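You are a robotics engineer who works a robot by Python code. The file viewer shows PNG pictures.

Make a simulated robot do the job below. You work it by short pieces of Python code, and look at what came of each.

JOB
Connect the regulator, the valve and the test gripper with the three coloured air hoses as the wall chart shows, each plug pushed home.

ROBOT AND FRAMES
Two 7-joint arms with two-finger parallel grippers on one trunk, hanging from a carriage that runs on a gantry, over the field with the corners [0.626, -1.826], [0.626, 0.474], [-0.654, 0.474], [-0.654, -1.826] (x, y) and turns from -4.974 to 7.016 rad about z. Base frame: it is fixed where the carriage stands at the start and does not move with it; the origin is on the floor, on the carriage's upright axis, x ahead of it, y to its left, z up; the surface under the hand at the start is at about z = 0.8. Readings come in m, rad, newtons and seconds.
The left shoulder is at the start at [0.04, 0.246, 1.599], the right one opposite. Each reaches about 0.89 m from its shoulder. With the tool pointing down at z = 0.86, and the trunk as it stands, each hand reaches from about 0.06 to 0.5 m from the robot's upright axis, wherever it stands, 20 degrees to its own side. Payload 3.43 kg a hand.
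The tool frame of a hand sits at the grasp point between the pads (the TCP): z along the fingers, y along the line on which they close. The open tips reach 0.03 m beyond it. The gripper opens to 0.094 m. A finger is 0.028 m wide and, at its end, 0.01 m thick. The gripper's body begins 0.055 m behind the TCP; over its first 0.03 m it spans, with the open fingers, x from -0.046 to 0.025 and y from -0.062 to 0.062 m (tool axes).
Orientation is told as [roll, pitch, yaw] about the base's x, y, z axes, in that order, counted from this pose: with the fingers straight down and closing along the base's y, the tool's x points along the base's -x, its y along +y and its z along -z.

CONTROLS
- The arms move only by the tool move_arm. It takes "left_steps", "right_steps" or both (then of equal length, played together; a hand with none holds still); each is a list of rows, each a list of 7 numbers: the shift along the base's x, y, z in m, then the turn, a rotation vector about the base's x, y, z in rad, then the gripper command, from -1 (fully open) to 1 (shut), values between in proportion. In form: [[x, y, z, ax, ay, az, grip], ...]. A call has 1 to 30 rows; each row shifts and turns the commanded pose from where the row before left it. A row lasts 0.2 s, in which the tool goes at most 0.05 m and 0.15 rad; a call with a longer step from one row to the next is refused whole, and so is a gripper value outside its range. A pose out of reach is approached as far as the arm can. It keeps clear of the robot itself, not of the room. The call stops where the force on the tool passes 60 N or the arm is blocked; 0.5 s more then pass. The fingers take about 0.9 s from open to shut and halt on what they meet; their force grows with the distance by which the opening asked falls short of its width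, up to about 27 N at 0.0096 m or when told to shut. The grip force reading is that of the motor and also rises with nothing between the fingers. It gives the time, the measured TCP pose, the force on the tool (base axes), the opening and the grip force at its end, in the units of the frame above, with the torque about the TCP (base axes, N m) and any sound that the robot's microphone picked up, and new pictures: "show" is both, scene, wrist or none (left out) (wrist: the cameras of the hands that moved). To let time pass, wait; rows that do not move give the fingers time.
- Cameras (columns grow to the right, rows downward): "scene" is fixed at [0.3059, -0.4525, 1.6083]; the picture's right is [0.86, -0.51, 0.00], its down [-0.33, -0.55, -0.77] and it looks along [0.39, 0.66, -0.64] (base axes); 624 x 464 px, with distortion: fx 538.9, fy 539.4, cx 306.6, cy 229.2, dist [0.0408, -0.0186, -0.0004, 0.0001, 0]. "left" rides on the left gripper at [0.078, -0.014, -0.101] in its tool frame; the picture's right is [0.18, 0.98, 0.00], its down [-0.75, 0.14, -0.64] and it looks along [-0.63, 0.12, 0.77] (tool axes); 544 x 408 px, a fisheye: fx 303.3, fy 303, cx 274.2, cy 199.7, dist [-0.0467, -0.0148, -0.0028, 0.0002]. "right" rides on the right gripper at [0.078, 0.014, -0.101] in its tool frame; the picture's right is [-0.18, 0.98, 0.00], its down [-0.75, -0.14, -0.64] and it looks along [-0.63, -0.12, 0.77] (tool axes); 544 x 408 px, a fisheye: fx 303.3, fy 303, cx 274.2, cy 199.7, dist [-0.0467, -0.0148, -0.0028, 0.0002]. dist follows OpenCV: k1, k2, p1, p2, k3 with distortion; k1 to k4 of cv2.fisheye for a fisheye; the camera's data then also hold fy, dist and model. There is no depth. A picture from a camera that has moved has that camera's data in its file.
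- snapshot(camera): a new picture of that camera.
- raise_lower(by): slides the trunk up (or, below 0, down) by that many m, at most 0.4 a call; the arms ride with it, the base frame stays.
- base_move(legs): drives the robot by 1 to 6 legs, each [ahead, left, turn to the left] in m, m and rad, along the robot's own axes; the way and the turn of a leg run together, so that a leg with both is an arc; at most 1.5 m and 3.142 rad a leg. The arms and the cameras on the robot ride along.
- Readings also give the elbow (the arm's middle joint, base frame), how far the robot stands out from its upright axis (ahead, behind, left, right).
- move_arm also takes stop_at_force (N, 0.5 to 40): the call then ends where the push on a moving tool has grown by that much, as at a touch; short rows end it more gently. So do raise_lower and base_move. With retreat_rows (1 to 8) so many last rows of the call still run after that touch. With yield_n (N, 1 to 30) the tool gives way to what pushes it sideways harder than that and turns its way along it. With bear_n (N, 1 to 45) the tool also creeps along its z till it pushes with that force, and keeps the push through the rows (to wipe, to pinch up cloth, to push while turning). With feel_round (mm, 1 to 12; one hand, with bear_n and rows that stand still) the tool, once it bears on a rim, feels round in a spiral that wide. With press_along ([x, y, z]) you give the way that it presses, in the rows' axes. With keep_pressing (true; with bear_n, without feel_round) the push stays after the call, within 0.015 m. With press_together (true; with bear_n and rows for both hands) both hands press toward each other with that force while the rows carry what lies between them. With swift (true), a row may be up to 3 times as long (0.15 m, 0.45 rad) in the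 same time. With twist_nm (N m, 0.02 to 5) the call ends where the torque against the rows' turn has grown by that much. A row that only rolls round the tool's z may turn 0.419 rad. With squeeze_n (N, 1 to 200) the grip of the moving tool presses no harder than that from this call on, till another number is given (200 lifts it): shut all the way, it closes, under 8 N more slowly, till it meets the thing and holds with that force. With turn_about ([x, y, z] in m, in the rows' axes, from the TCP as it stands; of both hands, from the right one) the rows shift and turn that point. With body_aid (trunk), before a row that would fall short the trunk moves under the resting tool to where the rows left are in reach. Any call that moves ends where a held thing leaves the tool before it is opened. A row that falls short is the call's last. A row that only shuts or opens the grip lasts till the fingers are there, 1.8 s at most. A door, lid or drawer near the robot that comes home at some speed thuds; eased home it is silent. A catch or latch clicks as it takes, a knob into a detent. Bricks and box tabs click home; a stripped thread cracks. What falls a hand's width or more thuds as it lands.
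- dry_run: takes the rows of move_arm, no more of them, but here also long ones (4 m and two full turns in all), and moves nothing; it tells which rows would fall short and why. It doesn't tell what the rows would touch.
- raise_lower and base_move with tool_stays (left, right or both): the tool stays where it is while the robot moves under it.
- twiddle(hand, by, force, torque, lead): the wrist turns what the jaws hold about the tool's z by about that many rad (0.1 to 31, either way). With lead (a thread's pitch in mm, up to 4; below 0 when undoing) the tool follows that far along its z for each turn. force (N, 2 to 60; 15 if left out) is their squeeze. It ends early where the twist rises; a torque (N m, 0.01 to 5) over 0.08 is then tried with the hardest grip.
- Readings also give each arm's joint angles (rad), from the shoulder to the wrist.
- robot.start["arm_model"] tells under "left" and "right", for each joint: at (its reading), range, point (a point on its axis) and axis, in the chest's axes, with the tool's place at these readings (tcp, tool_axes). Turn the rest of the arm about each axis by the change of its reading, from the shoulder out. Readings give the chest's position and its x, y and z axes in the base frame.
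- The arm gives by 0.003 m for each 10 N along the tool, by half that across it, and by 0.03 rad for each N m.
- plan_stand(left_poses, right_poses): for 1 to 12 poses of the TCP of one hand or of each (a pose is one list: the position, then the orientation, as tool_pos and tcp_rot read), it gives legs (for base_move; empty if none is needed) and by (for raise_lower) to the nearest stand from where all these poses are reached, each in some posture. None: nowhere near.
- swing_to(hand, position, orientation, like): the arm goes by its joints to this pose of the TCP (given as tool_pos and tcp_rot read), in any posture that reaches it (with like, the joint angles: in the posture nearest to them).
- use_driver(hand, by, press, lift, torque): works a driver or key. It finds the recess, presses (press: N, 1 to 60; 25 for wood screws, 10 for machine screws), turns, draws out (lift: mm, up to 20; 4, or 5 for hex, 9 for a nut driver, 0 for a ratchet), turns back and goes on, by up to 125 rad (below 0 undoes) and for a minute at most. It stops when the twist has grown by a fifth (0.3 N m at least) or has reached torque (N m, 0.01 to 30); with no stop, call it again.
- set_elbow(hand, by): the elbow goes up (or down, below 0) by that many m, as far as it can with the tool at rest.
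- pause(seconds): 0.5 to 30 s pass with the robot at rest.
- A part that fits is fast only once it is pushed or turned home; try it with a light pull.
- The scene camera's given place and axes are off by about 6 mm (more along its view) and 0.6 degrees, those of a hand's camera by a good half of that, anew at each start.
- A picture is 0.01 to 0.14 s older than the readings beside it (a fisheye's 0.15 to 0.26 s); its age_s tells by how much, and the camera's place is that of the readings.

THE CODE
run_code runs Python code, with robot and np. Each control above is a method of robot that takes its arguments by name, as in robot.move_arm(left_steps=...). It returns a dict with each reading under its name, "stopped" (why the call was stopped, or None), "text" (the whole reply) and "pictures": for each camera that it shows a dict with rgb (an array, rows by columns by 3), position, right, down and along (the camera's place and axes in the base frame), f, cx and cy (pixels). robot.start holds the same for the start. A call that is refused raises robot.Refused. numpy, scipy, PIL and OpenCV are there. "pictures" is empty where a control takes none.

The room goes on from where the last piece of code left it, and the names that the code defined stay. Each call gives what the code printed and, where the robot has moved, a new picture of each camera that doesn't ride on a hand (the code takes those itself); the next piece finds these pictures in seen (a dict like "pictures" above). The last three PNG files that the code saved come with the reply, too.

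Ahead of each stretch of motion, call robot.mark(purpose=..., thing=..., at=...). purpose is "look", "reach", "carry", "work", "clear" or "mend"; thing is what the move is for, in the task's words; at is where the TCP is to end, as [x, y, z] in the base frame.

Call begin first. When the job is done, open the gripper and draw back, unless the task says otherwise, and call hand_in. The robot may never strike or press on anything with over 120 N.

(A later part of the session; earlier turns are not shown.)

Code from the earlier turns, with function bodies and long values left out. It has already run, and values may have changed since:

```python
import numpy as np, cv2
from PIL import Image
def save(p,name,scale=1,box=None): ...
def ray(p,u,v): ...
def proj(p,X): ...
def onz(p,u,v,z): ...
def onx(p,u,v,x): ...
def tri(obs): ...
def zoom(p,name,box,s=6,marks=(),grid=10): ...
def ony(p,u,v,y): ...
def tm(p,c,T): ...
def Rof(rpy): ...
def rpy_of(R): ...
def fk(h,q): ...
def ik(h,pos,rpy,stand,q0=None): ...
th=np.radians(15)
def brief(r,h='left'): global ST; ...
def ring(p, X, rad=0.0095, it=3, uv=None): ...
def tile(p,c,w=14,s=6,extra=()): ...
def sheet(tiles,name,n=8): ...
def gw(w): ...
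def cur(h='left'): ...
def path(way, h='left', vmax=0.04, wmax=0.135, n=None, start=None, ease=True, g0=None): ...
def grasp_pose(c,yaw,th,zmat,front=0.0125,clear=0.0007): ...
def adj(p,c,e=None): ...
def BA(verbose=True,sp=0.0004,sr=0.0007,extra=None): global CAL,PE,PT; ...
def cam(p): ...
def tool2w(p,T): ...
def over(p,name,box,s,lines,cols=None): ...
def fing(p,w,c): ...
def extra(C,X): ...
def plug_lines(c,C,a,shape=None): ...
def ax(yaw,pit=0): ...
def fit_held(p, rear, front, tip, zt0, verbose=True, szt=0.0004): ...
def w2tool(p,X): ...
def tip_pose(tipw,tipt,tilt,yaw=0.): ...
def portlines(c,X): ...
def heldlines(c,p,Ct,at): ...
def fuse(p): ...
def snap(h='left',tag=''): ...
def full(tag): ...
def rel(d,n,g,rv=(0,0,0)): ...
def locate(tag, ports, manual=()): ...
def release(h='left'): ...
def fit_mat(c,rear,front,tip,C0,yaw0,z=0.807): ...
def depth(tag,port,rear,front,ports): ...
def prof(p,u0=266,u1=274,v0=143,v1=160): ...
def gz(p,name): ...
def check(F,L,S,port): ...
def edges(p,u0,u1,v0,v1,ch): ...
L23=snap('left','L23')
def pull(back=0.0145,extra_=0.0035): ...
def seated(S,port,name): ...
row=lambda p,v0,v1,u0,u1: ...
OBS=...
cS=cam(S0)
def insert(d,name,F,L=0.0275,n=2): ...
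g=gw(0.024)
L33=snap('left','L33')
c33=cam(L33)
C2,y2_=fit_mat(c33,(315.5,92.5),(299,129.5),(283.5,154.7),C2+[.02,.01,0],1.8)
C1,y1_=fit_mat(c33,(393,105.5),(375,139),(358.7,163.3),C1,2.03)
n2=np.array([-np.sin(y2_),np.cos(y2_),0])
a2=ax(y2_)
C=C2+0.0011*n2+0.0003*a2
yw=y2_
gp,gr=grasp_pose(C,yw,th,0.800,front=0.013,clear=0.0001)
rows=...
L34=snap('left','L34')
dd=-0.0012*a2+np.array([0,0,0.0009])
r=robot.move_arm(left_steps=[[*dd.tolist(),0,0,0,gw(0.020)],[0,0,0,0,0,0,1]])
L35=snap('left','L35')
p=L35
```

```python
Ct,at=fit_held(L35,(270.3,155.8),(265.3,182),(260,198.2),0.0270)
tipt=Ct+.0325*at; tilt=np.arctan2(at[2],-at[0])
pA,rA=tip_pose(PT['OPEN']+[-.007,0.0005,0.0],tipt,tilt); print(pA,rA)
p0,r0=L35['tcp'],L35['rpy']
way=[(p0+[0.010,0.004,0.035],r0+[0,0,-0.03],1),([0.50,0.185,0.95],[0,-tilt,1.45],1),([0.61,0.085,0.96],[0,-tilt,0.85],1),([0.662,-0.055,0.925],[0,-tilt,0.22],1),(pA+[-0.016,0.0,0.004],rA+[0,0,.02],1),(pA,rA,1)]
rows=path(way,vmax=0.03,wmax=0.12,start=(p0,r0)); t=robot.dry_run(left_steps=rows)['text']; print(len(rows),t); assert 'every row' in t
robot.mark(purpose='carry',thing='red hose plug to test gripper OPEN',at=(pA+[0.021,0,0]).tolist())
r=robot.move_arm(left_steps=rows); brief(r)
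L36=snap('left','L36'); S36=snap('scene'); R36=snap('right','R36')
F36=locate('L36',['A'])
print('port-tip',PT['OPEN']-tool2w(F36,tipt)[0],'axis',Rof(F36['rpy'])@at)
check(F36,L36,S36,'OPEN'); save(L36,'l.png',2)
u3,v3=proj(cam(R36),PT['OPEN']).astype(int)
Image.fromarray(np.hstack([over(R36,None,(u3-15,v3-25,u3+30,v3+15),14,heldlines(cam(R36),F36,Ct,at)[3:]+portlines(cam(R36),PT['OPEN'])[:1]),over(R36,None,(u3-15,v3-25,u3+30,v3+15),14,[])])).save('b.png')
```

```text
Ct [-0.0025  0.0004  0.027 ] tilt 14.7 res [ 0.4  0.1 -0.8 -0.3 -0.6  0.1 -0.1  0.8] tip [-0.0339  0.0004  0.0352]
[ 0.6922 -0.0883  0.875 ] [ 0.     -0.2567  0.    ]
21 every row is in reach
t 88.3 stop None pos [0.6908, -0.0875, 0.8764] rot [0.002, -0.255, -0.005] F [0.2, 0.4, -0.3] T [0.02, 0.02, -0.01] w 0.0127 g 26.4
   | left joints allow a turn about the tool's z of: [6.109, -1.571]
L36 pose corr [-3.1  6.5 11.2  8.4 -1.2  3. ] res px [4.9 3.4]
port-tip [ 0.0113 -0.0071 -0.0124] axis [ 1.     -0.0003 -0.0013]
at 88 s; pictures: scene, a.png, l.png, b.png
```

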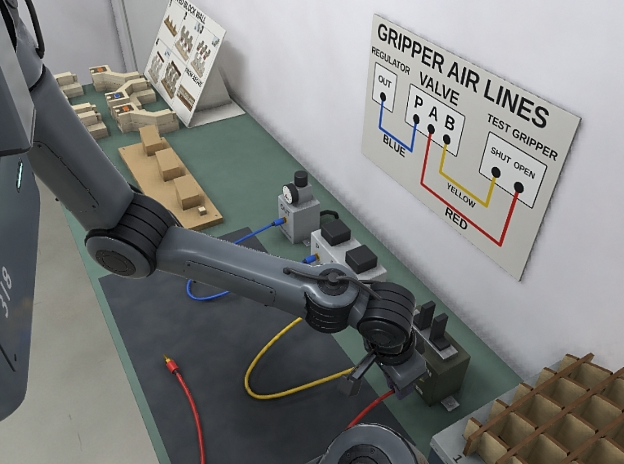

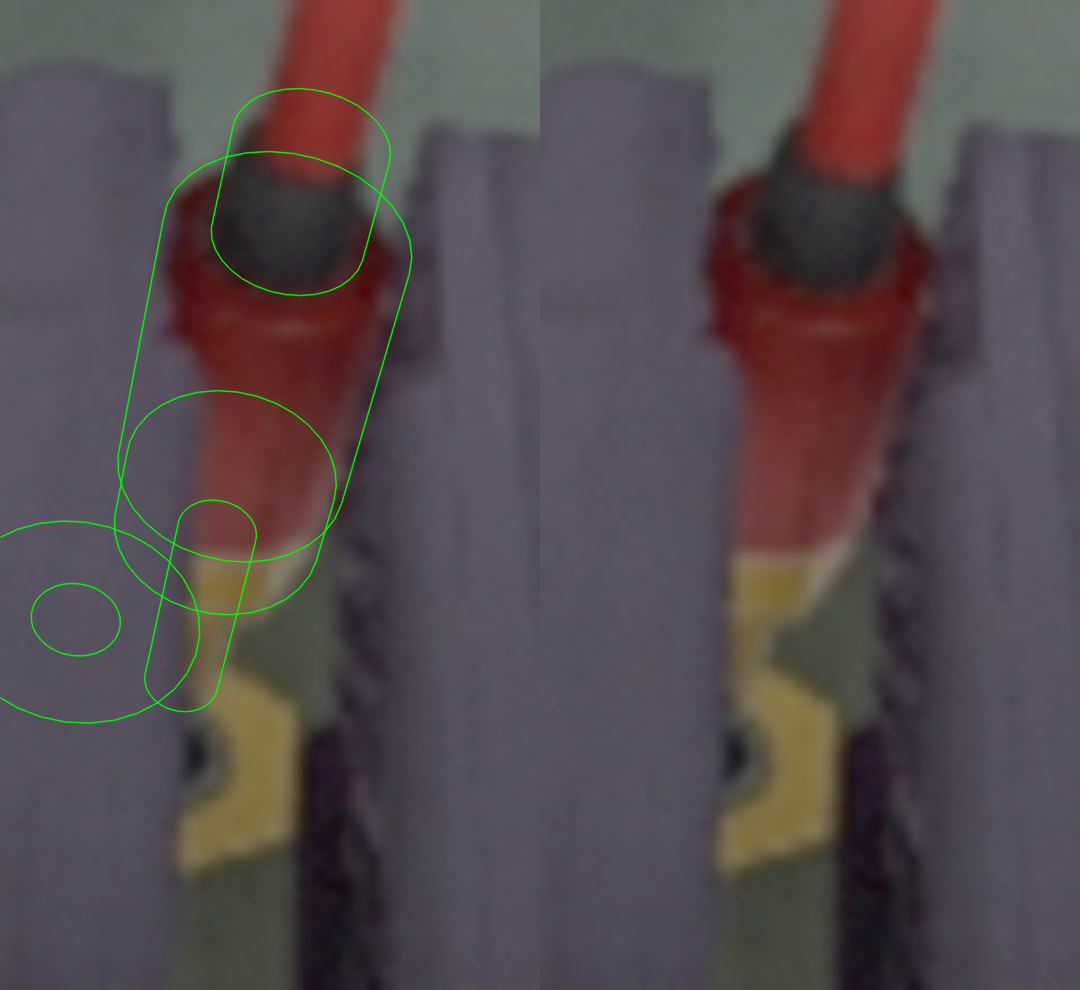

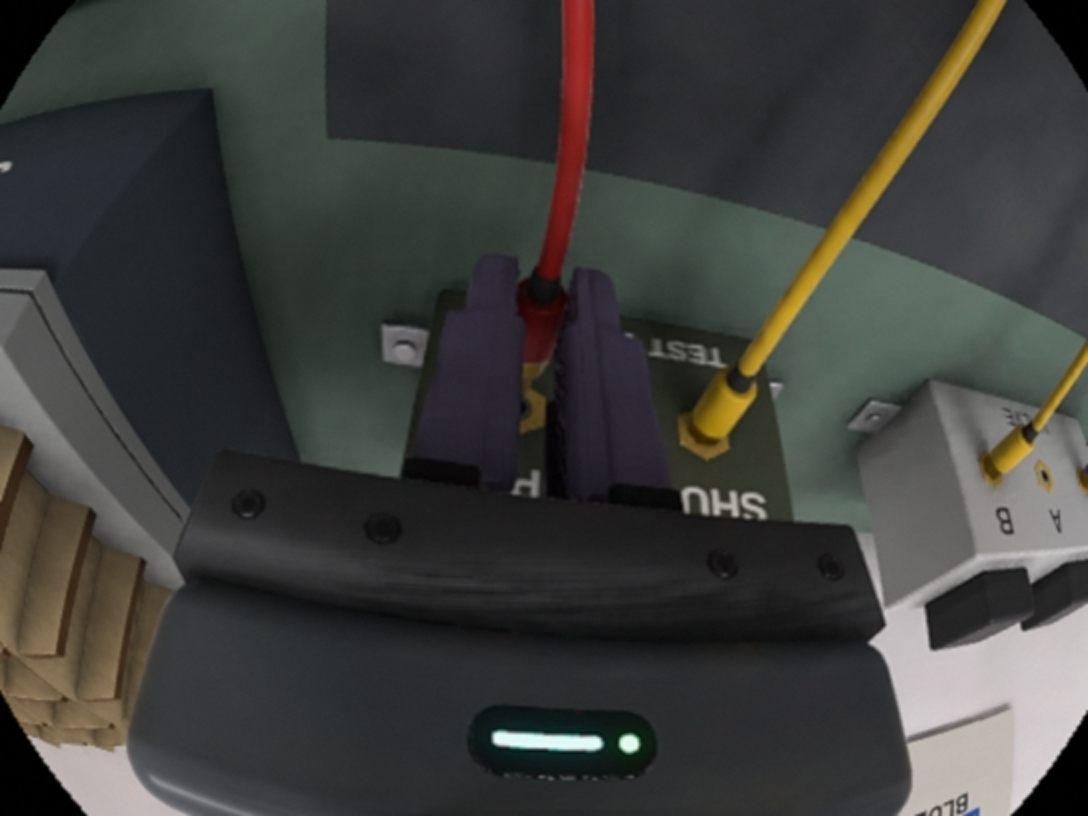

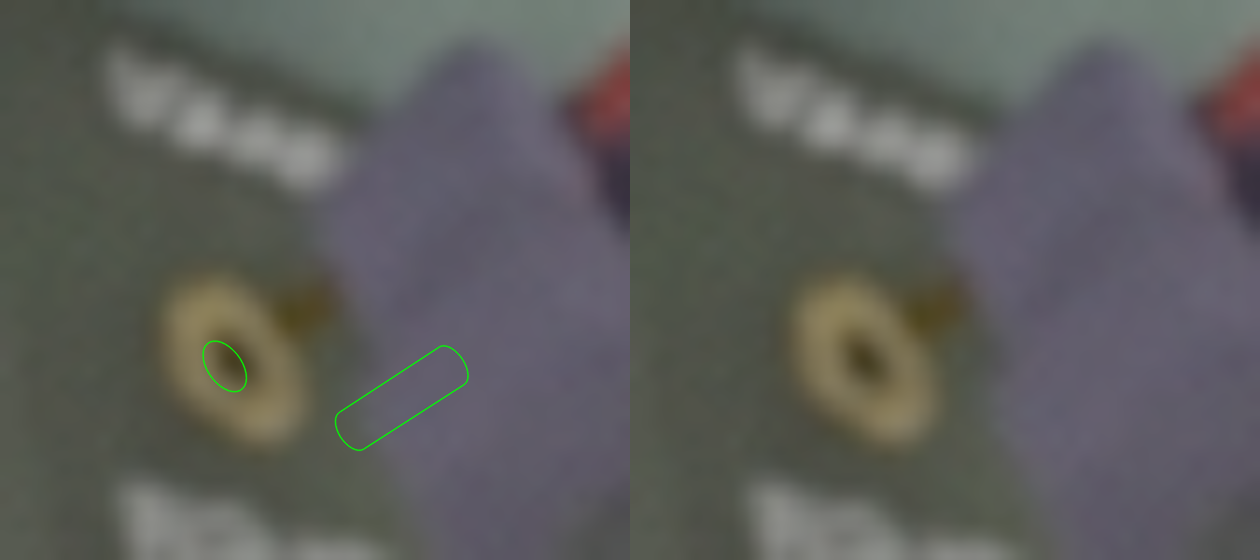

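```python
OBS[:]=[o for o in OBS if o[0] not in {'L36','L28','L29','L30'}]; PE.pop('L36',None)
print('OPEN',row(L36,202,205,256,276)); print(edges(L36,262,264,192,215,(1,0,-1))); print('stem',row(L36,190,192,257,270))
man=[('matFR',np.array([163.2,68.6])),('A',np.array([521.8,237.7])),('SHUT',np.array([351.8,215.7])),('OPEN',np.array([258.2,204.0]))]
sheet([tile(L36,c,w=16,s=9) for n,c in man],'c.png',4)
F36=locate('L36',[],man)
print('port-tip',PT['OPEN']-tool2w(F36,tipt)[0],'axis',Rof(F36['rpy'])@at)
check(F36,L36,S36,'OPEN')
Image.fromarray(np.hstack([over(R36,None,(u3-15,v3-25,u3+30,v3+15),14,heldlines(full('R3'),F36,Ct,at)[3:]+portlines(full('R3'),PT['OPEN'])[:1]),over(R36,None,(u3-15,v3-25,u3+30,v3+15),14,[])])).save('b.png')
```

```text
OPEN {256: -7, 257: -6, 258: -6, 259: -5, 260: -4, 261: -3, 262: -1, 263: 4, 264: 14, 265: 29, 266: 45, 267: 56, 268: 60, 269: 61, 270: 59, 271: 50, 272: 35, 273: 17, 274: 5, 275: 0}
{192: 34, 193: 32, 194: 32, 195: 34, 196: 35, 197: 34, 198: 30, 199: 22, 200: 14, 201: 8, 202: 4, 203: 1, 204: 1, 205: 1, 206: 4, 207: 10, 208: 20, 209: 34, 210: 46, 211: 52, 212: 54, 213: 53, 214: 46}
stem {257: -7, 258: -6, 259: 0, 260: 10, 261: 24, 262: 36, 263: 38, 264: 31, 265: 20, 266: 12, 267: 8, 268: 7, 269: 6}
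L36 pose corr [-2.3 -0.6 -0.3 -0.1  0.3  0.6] res px [-0.2 -0.2  0.5 -0.3  0.3  0.4 -0.2 -0.3]
port-tip [ 0.0105  0.0003 -0.0008] axis [ 1.     -0.0027 -0.0028]
at 88 s; pictures: c.png, a.png, b.png
```

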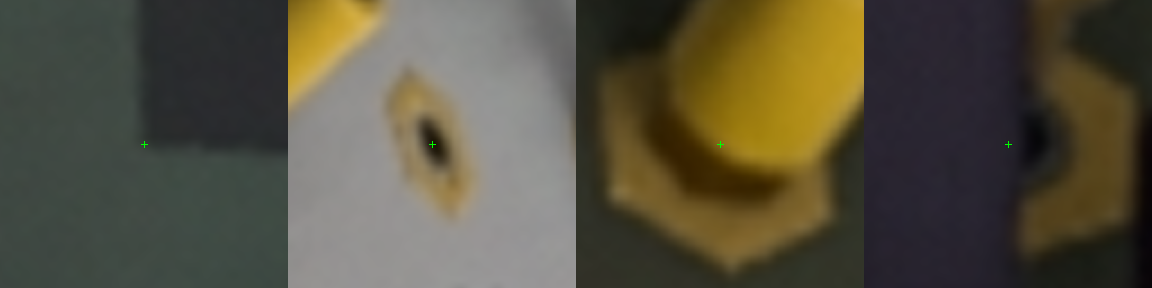

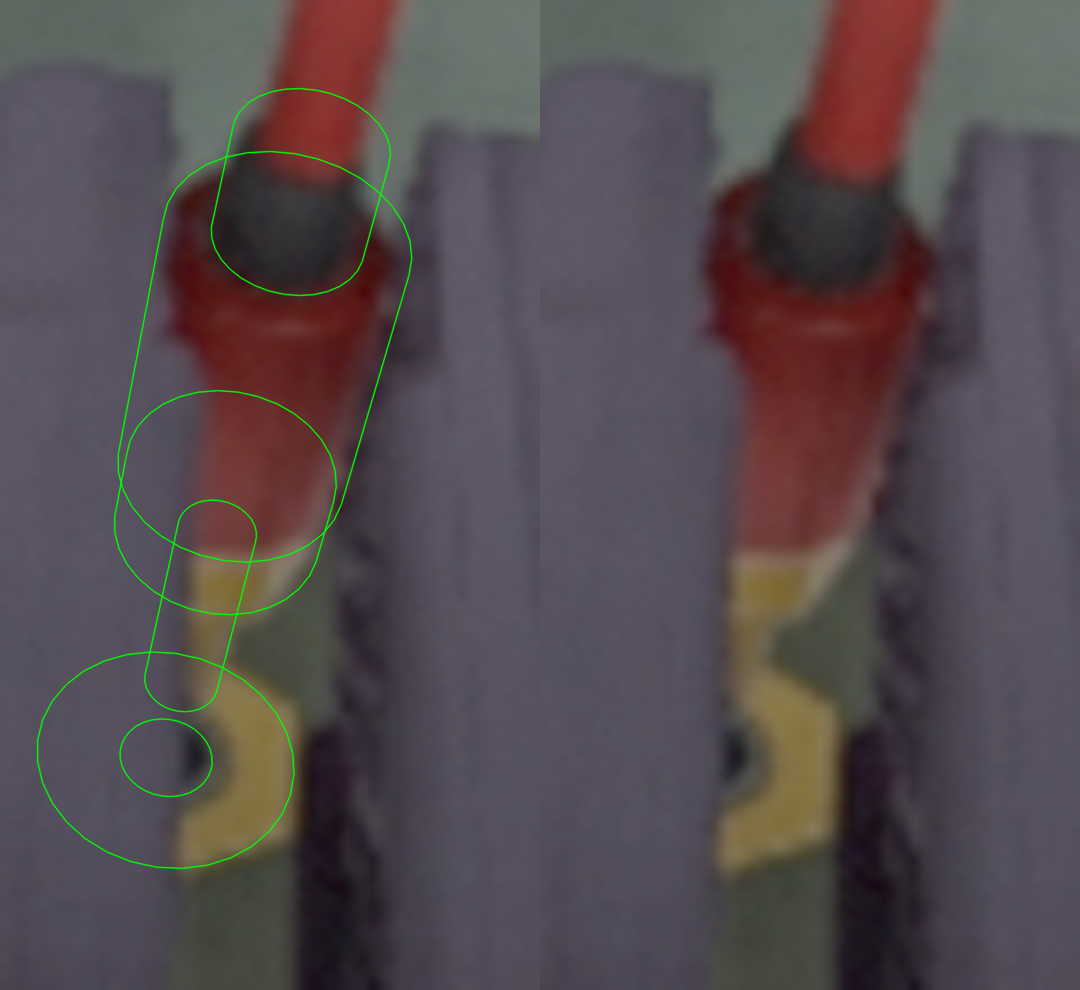

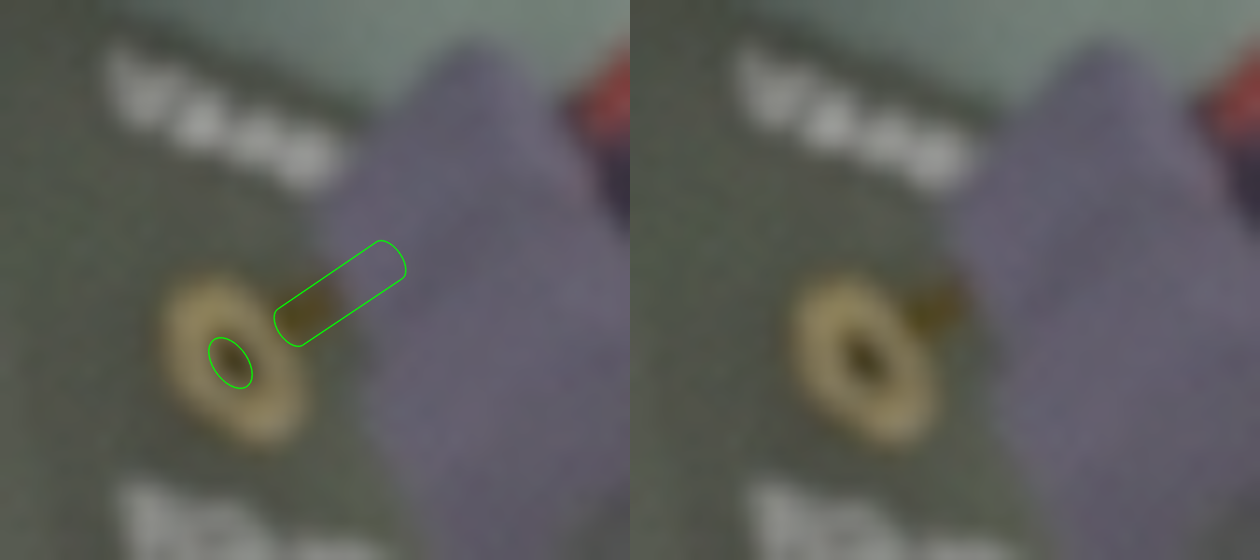

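```python
r=insert(np.array([0.0098,0.0001,-0.0005]),'test gripper OPEN',F36,L=0.0278,n=3)
L37=snap('left','L37')
Image.fromarray(np.hstack([over(p,None,(245,125,295,220),9,[]) for p in (L23,L36,L37)])).save('a.png')
```

```text
t 91.5 stop stopped in row 14 (left hand): the force on the tool changed by as much as was asked; the commanded pose now lies on the row's line, as far along as the tool got pos [0.7152, -0.0879, 0.8762] rot [0.011, -0.245, -0.003] F [-7.5, 2.6, -0.2] T [0.03, 0.29, 0.07] w 0.0127 g 26.8
   | left joints allow a turn about the tool's z of: [6.109, -1.396]
   | heard: snap
   | stopped in row 14 (left hand): the force on the tool changed by as much as was asked; the commanded pose now lies on the row's line, as far along as the tool got
at 92 s; pictures: scene, a.png
```

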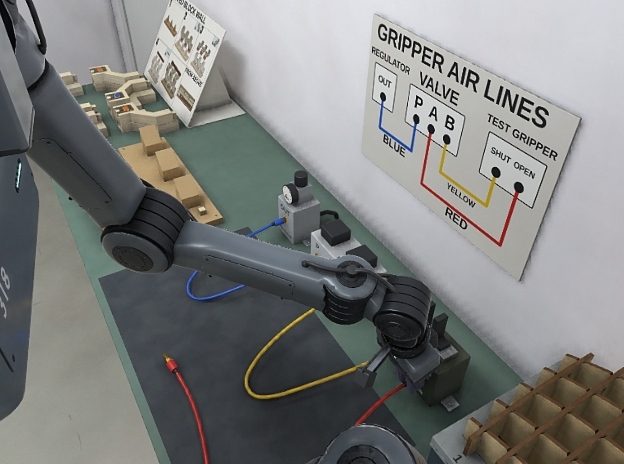

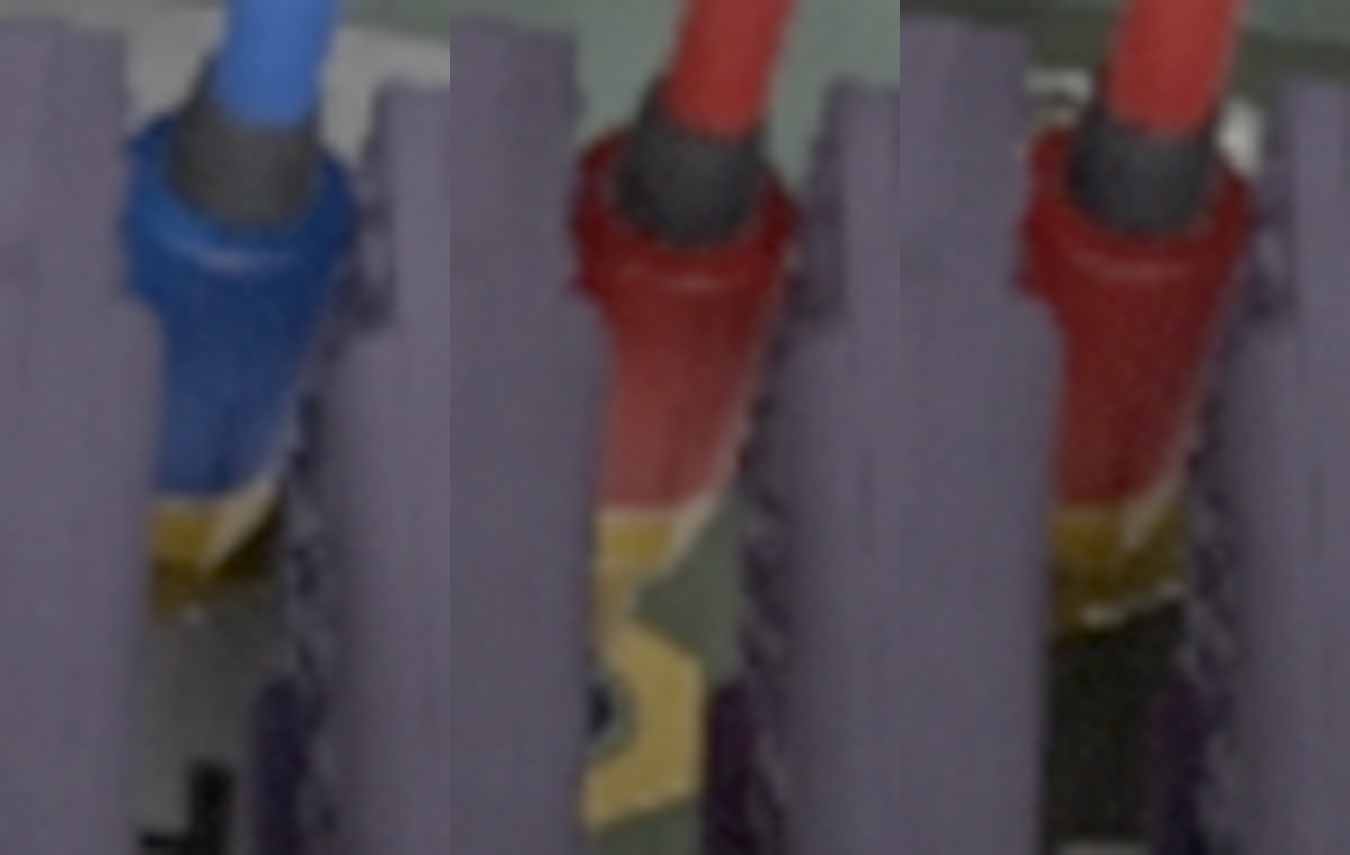

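```python
r=robot.move_arm(left_steps=[[-0.003,0,-0.0005,0,0.012,0,1]]*2+[[0,0,0,0,0,0,1]]*2); brief(r)
L38=snap('left','L38'); S38=snap('scene'); R38=snap('right','R38')
Image.fromarray(np.hstack([over(p,None,(245,125,295,220),6,[]) for p in (L37,L38)])).save('a.png')
zoom(S38,'b.png',(150,340,215,410),10); save(R38,'r.png',2)
```

```text
t 92.4 stop None pos [0.7155, -0.0882, 0.8766] rot [0.019, -0.237, -0.001] F [4.0, 1.1, -3.9] T [0.02, 0.03, 0.04] w 0.0127 g 26.8
   | left joints allow a turn about the tool's z of: [6.109, -1.396]
at 92 s; pictures: scene, a.png, b.png, r.png
```

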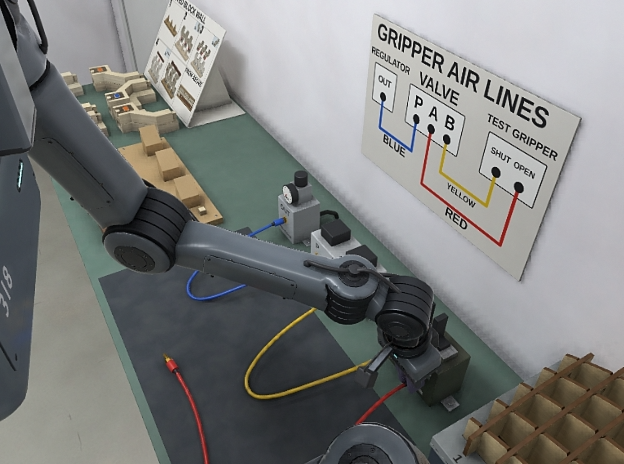

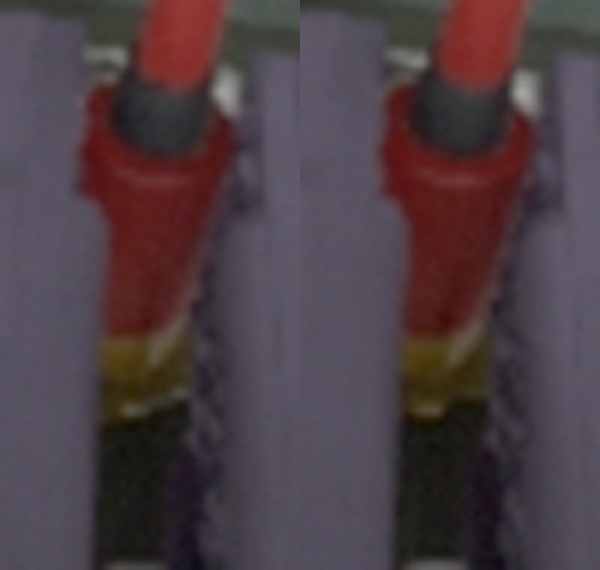

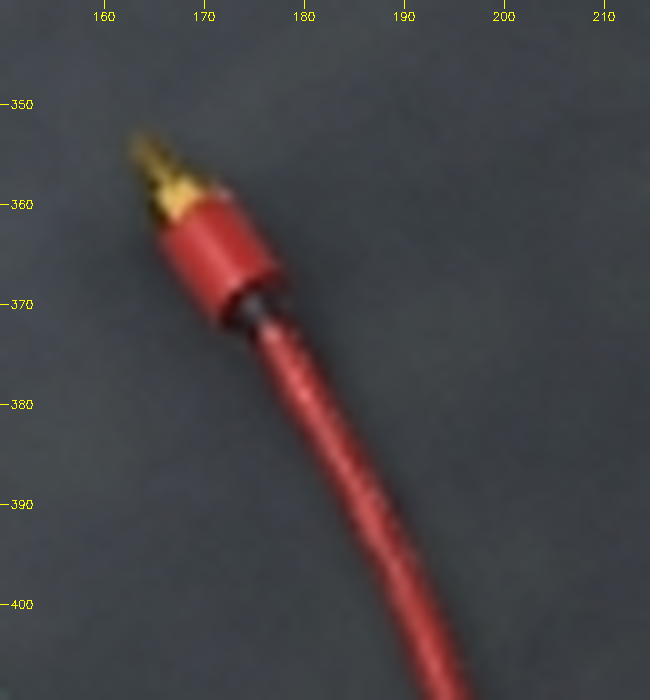

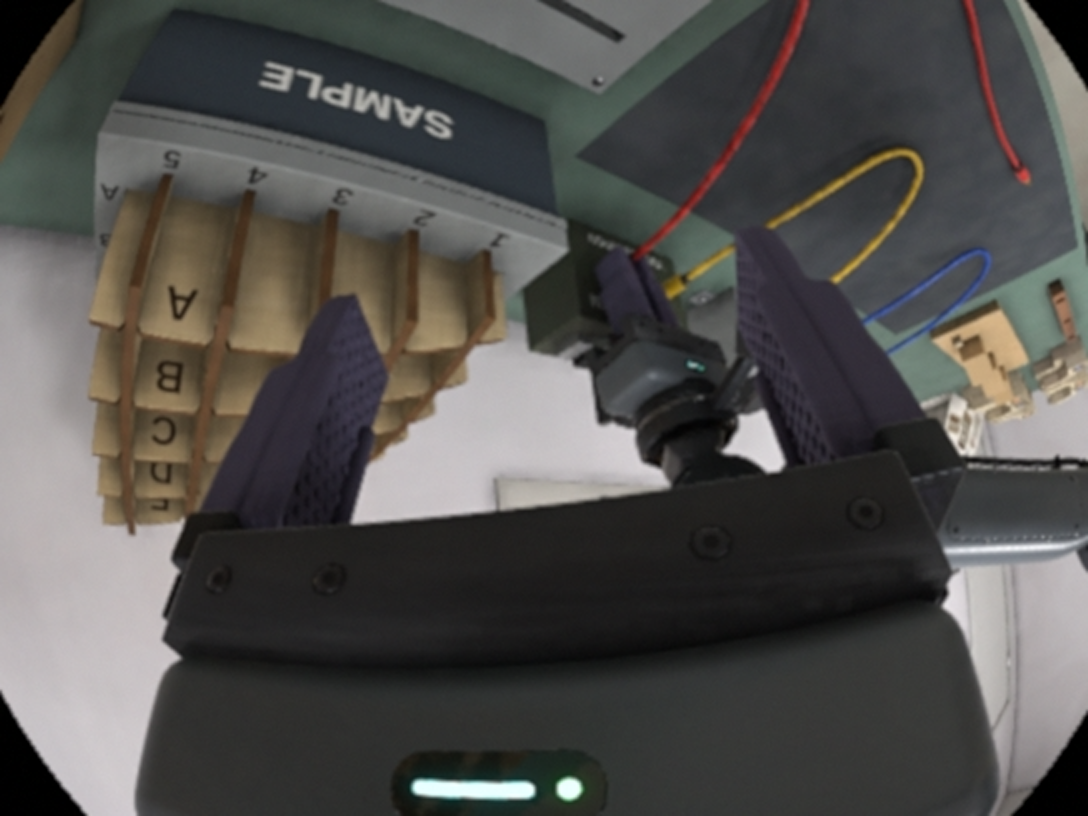

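```python
r1=onz(cS,171.4,365,0.807); r1t=onz(cS,163.6,353.3,0.807); r1n=onz(cS,175,370.5,0.807)
yr1=np.arctan2(*(r1t-r1n)[[1,0]]); print(r1,yr1,np.linalg.norm(r1t-r1))
gp,gr=grasp_pose(r1,yr1,th,0.800); zt=Rof(gr)[:,2]
p0,r0=cur()
way=[(p0+[-0.014,0,0.035],r0,gw(.030)),([0.57,0.01,0.93],[0,-th,0.75],gw(.032)),(gp-0.06*zt,gr,gw(.032))]
rows=path(way); t=robot.dry_run(left_steps=rows)['text']; print(len(rows),t)
assert 'every row' in t
robot.mark(purpose='clear',thing='red plug in test gripper OPEN',at=(p0+[-0.014,0,0.035]).tolist())
r=robot.move_arm(left_steps=[[0.002,0,0,0,0,0,1],[0,0,0,0,0,0,gw(0.030)]]); brief(r)
p0,r0=cur(); way[0]=(p0+[-0.014,0,0.035],r0,gw(.030)); rows=path(way)
robot.mark(purpose='reach',thing='second red hose plug',at=gp.tolist())
r=robot.move_arm(left_steps=rows); brief(r); print(r['left_joint angles'])
L39=snap('left','L39'); S39=snap('scene')
zoom(L39,'b.png',(230,70,320,160),10); seated(S39,'OPEN','a.png');
```

```text
[0.3966 0.1685 0.807 ] 1.6870130836736557 0.03147267366946521
16 every row is in reach
t 93.3 stop None pos [0.7151, -0.0896, 0.8765] rot [0.01, -0.23, 0.0] F [0.3, -0.1, 0.5] T [-0.01, 0.0, 0.02] w 0.03 g 0.0
   | left joints allow a turn about the tool's z of: [6.109, -1.396]
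t 97.0 stop None pos [0.3994, 0.1448, 0.891] rot [0.002, -0.264, 1.681] F [0.4, -0.2, -0.2] T [-0.04, 0.03, -0.02] w 0.0319 g 0.1
   | left joints allow a turn about the tool's z of: [6.283, -1.222]
[-0.382, 0.644, -0.845, 2.068, 0.845, -1.607, 2.037]
at 97 s; pictures: scene, b.png, a.png
```

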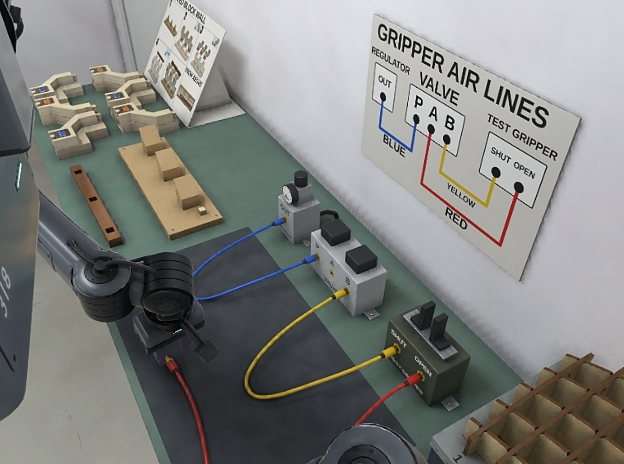

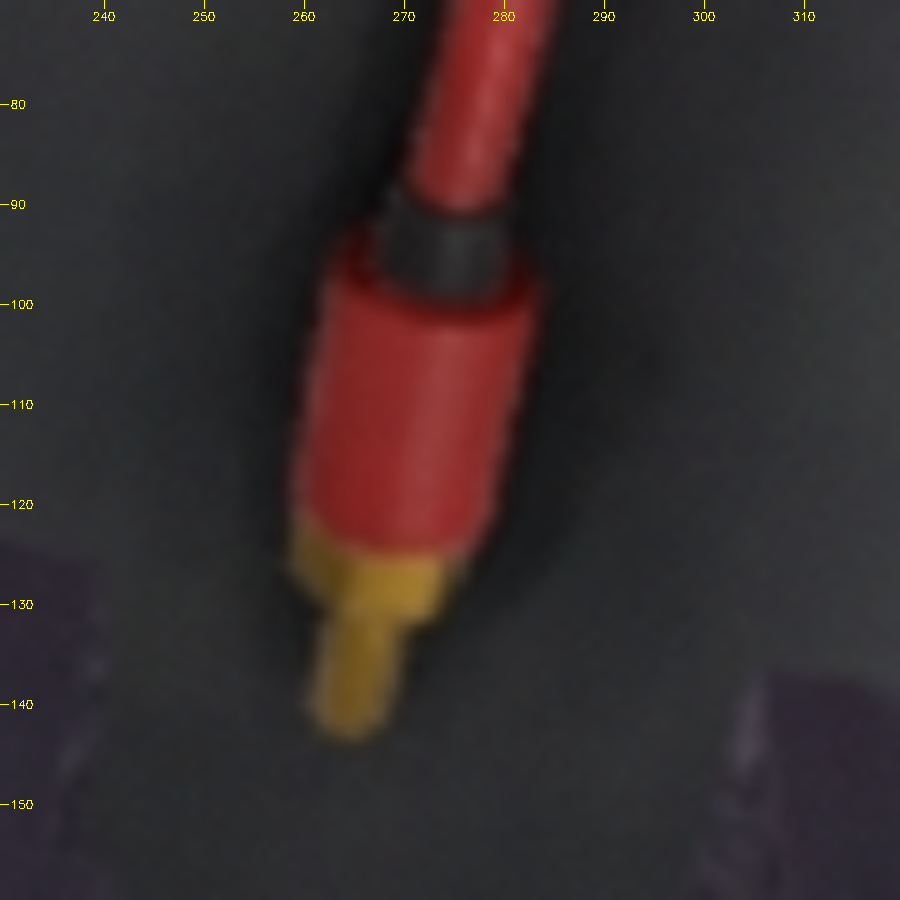

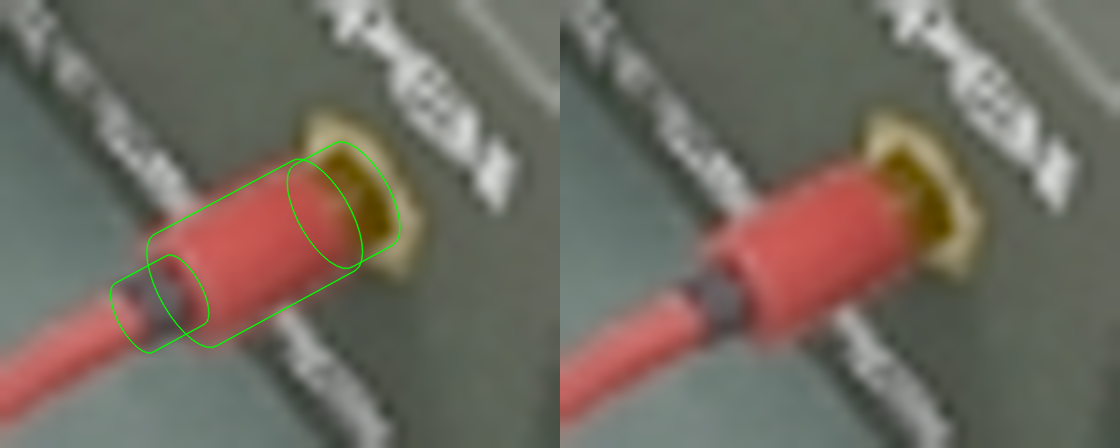

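```python
C,yw=fit_mat(cam(L39),(272.6,102),(268.6,125.3),(264.3,143.7),r1,yr1)
gp,gr=grasp_pose(C,yw,th,0.800,front=0.013,clear=0.0001); zt=Rof(gr)[:,2]; print(gp)
rows=path([(gp-0.025*zt,gr,gw(0.028)),(gp,gr,gw(0.026))],vmax=0.02,g0=gw(0.032),start=(L39['tcp'],L39['rpy']))
r=robot.move_arm(left_steps=rows+[[0,0,0,0,0,0,1]]); brief(r)
L40=snap('left','L40'); print(w2tool(L40,C)); gz(L40,'b.png')
p=L40; print('front',edges(p,263,268,174,185,(0,1,0))); print('neck',edges(p,270,276,146,158,(1,-1,0))); print('tip',edges(p,261,264,190,202,(1,0,-1)))
```

```text
C [0.3963 0.1662 1.7038] res [ 0.1  0.4 -0.3  0.1  0.2 -0.6]
[0.3974 0.1579 0.8327]
t 99.1 stop None pos [0.3972, 0.1578, 0.832] rot [0.0, -0.261, 1.709] F [-0.5, -0.3, -0.6] T [0.01, -0.01, 0.0] w 0.0126 g 27.5
   | left joints allow a turn about the tool's z of: [6.283, -2.094]
[-0.0017  0.      0.0273]
front {174: 38, 175: 40, 176: 41, 177: 42, 178: 42, 179: 44, 180: 49, 181: 69, 182: 92, 183: 98, 184: 98}
neck {146: 2, 147: 2, 148: 2, 149: 3, 150: 7, 151: 15, 152: 24, 153: 32, 154: 38, 155: 42, 156: 42, 157: 40}
tip {190: 55, 191: 51, 192: 45, 193: 39, 194: 34, 195: 28, 196: 20, 197: 12, 198: 4, 199: 0, 200: -2, 201: -3}
at 99 s; pictures: scene, b.png
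```

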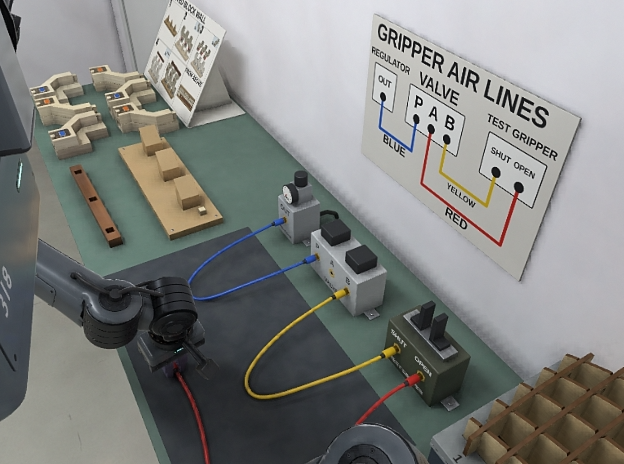

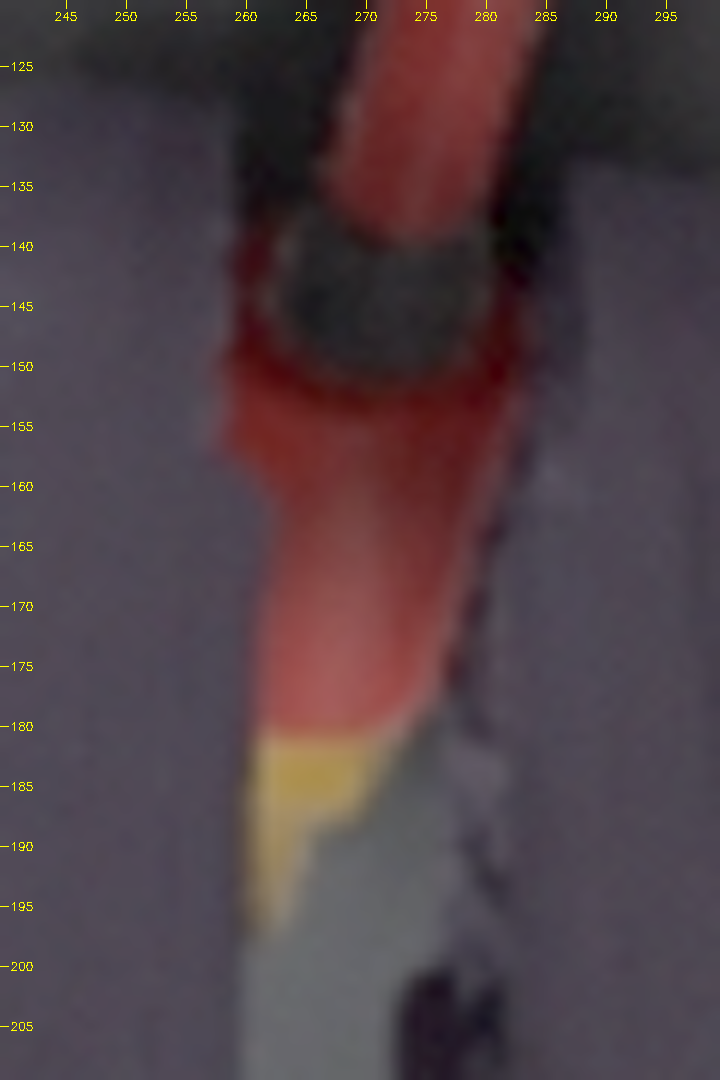

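```python
Ct,at=fit_held(L40,(270.6,154.6),(266,181.2),(261,197.6),0.0270)
tipt=Ct+.0325*at; tilt=np.arctan2(at[2],-at[0])
pA,rA=tip_pose(PT['A']+[-.007,0.0005,0.0],tipt,tilt); print(pA,rA)
p0,r0=L40['tcp'],L40['rpy']
way=[(p0+[0.006,0.008,0.035],r0+[0,0,-0.03],1),([0.485,0.205,0.94],[0,-tilt,1.25],1),([0.60,0.207,0.935],[0,-tilt,0.52],1),(pA+[-0.02,0.001,0.006],rA+[0,0,.04],1),(pA,rA,1)]
rows=path(way,vmax=0.028,wmax=0.12,start=(p0,r0)); t=robot.dry_run(left_steps=rows)['text']; print(len(rows),t); assert 'every row' in t
robot.mark(purpose='carry',thing='red hose plug to valve A',at=(pA+[0.021,0,0]).tolist())
r=robot.move_arm(left_steps=rows); brief(r)
L41=snap('left','L41'); S41=snap('scene'); F41=cam(L41)
print('port-tip',PT['A']-tool2w(F41,tipt)[0],'axis',Rof(F41['rpy'])@at,proj(F41,PT['A']))
check(F41,L41,S41,'A'); save(L41,'l.png',2)
vv=int(round(proj(F41,PT['A'])[1]))
print('A',row(L41,vv-1,vv+2,256,276)); print(edges(L41,262,264,190,215,(1,0,-1))); print('stem',row(L41,189,191,257,270)); print('front',edges(L41,263,268,174,185,(0,1,0)))
```

```text
Ct [-0.0018  0.0006  0.027 ] tilt 14.5 res [ 0.6  0.2 -0.9 -0.5 -1.2  0.1 -0.1  1.2] tip [-0.0333  0.0006  0.0351]
[0.6934 0.1887 0.8754] [ 0.     -0.2524  0.    ]
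19 every row is in reach
t 103.4 stop None pos [0.6933, 0.1877, 0.8746] rot [-0.002, -0.254, -0.005] F [0.5, -0.3, -0.3] T [0.02, -0.03, 0.02] w 0.0128 g 26.3
   | left joints allow a turn about the tool's z of: [5.061, -1.396]
port-tip [0.0073 0.0005 0.0007] axis [ 1.     -0.0045  0.0008] [259.2808 202.3168]
A {256: -5, 257: -5, 258: -3, 259: -3, 260: -2, 261: -1, 262: -1, 263: -1, 264: -1, 265: 4, 266: 14, 267: 27, 268: 39, 269: 46, 270: 46, 271: 43, 272: 35, 273: 22, 274: 10, 275: 2}
{190: 42, 191: 41, 192: 39, 193: 37, 194: 35, 195: 33, 196: 29, 197: 22, 198: 14, 199: 6, 200: 1, 201: -1, 202: -2, 203: -1, 204: 0, 205: 0, 206: 2, 207: 9, 208: 20, 209: 32, 210: 40, 211: 44, 212: 43, 213: 36, 214: 26}
stem {257: -5, 258: -2, 259: 3, 260: 14, 261: 30, 262: 41, 263: 43, 264: 36, 265: 24, 266: 12, 267: 6, 268: 2, 269: 0}
front {174: 25, 175: 25, 176: 26, 177: 26, 178: 26, 179: 27, 180: 33, 181: 53, 182: 72, 183: 70, 184: 67}
at 103 s; pictures: scene, a.png, b.png, l.png
```

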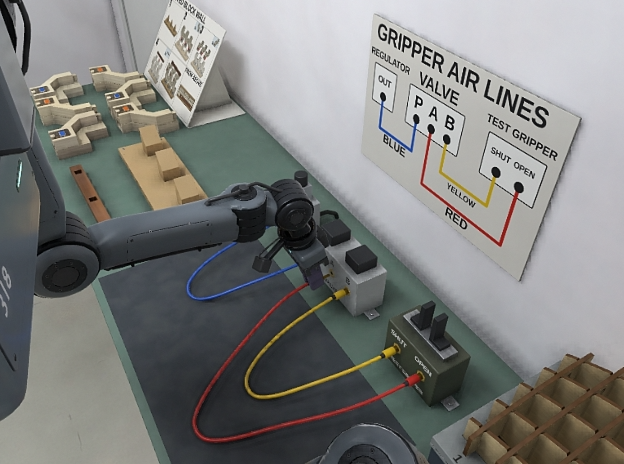

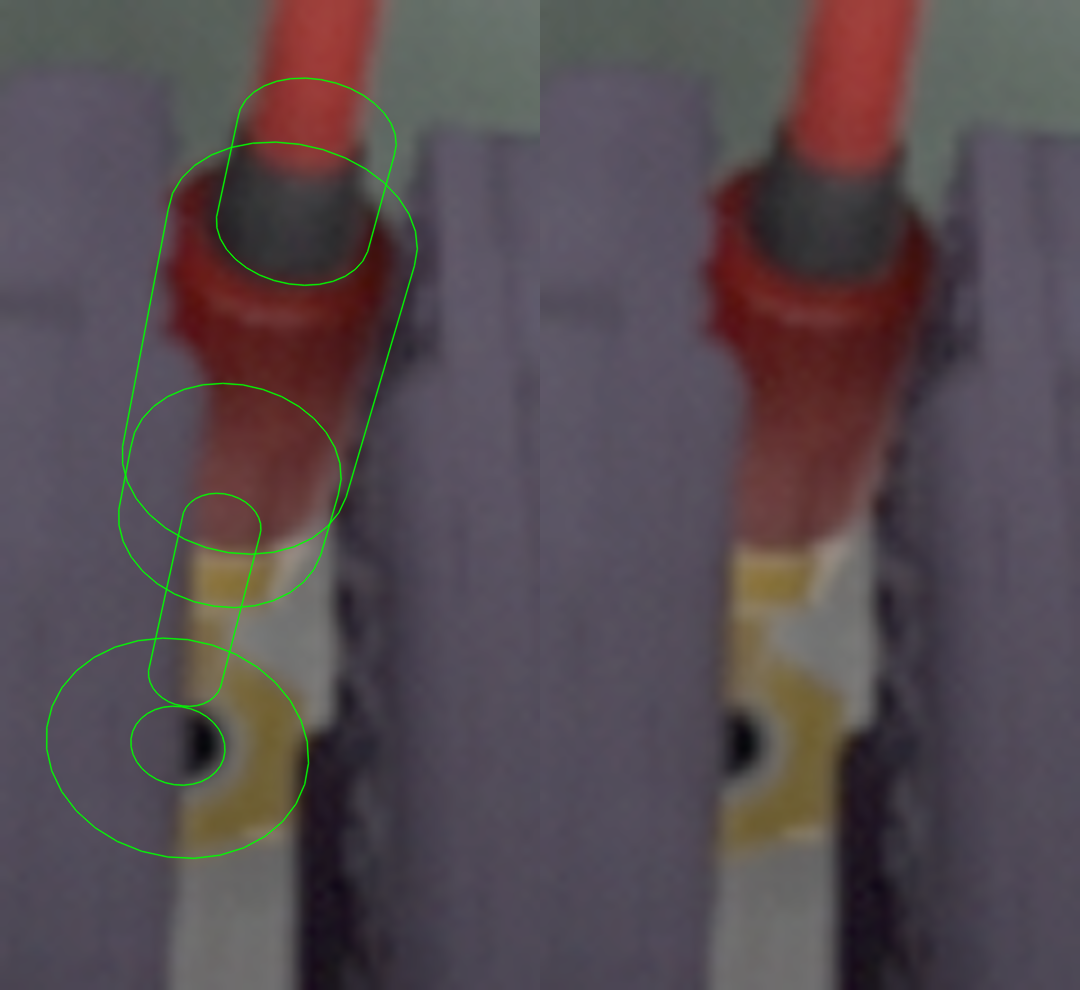

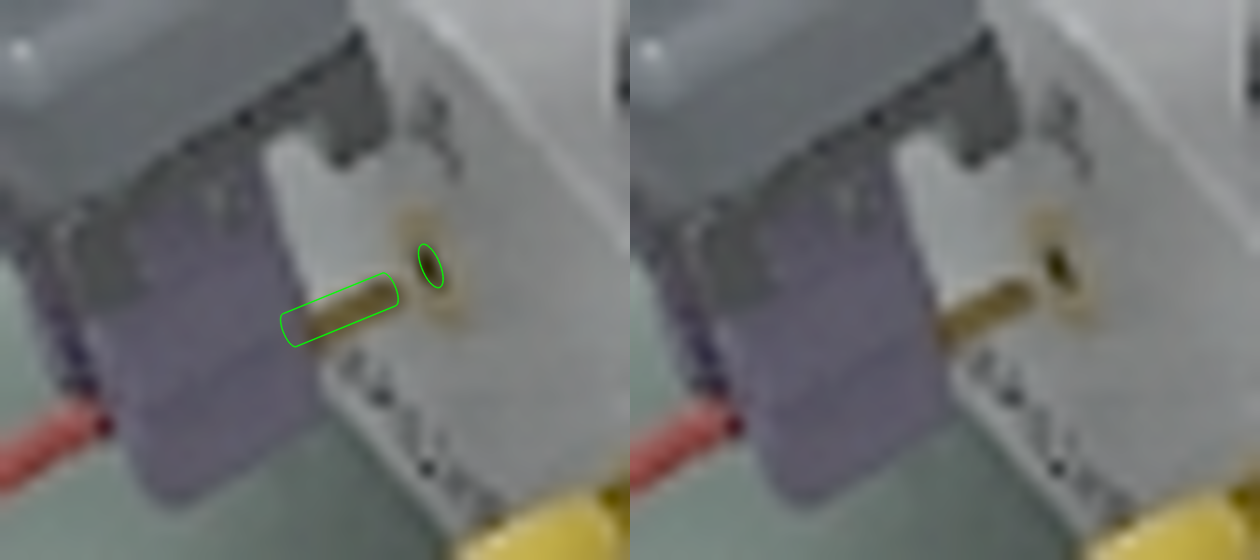

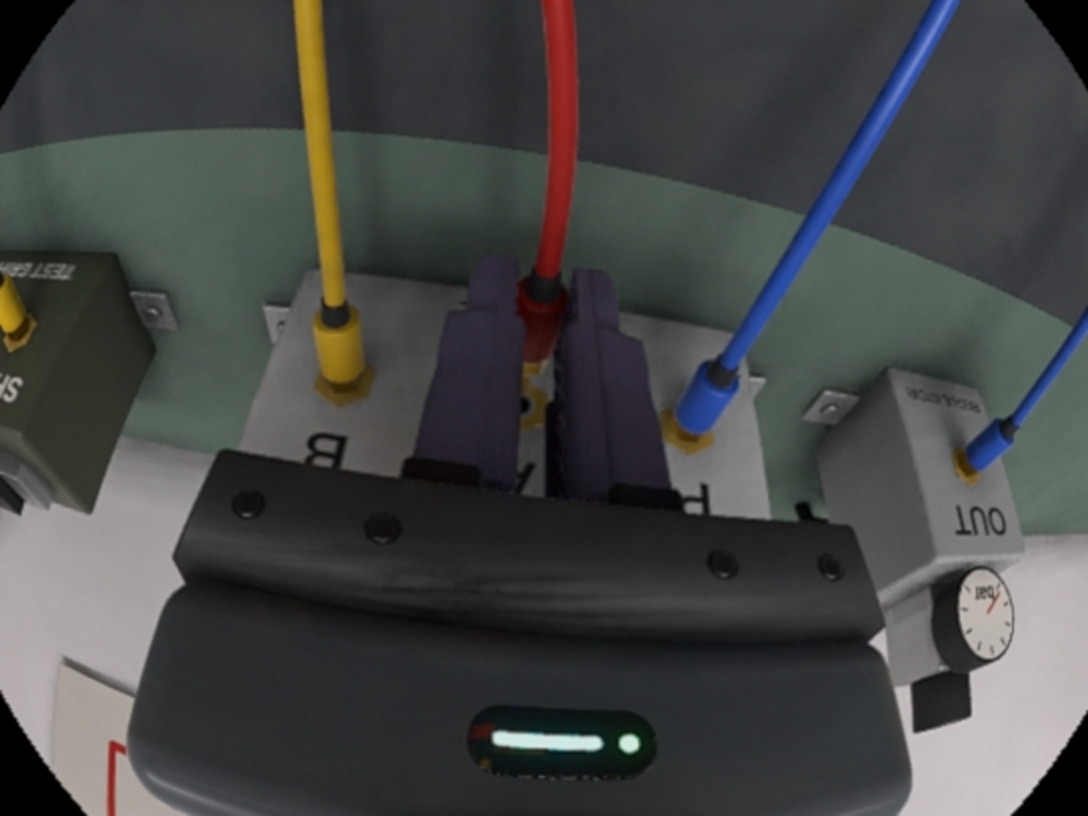

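```python
r=insert(np.array([0.0073,0.0006,0.0007]),'valve A',F41,L=0.0275,n=3)
L42=snap('left','L42')
Image.fromarray(np.hstack([over(p,None,(245,125,295,220),9,[]) for p in (L37,L41,L42)])).save('a.png')
Image.fromarray(np.hstack([over(L42,None,(135,125,205,215),8,[]),over(L42,None,(320,160,390,250),8,[])])).save('b.png')
```

```text
t 106.3 stop None pos [0.7149, 0.188, 0.8746] rot [-0.001, -0.256, 0.001] F [-23.6, 0.3, 6.8] T [0.01, 0.43, 0.01] w 0.0127 g 26.8
   | left joints allow a turn about the tool's z of: [5.585, -1.571]
   | heard: snap
at 106 s; pictures: scene, a.png, b.png
```

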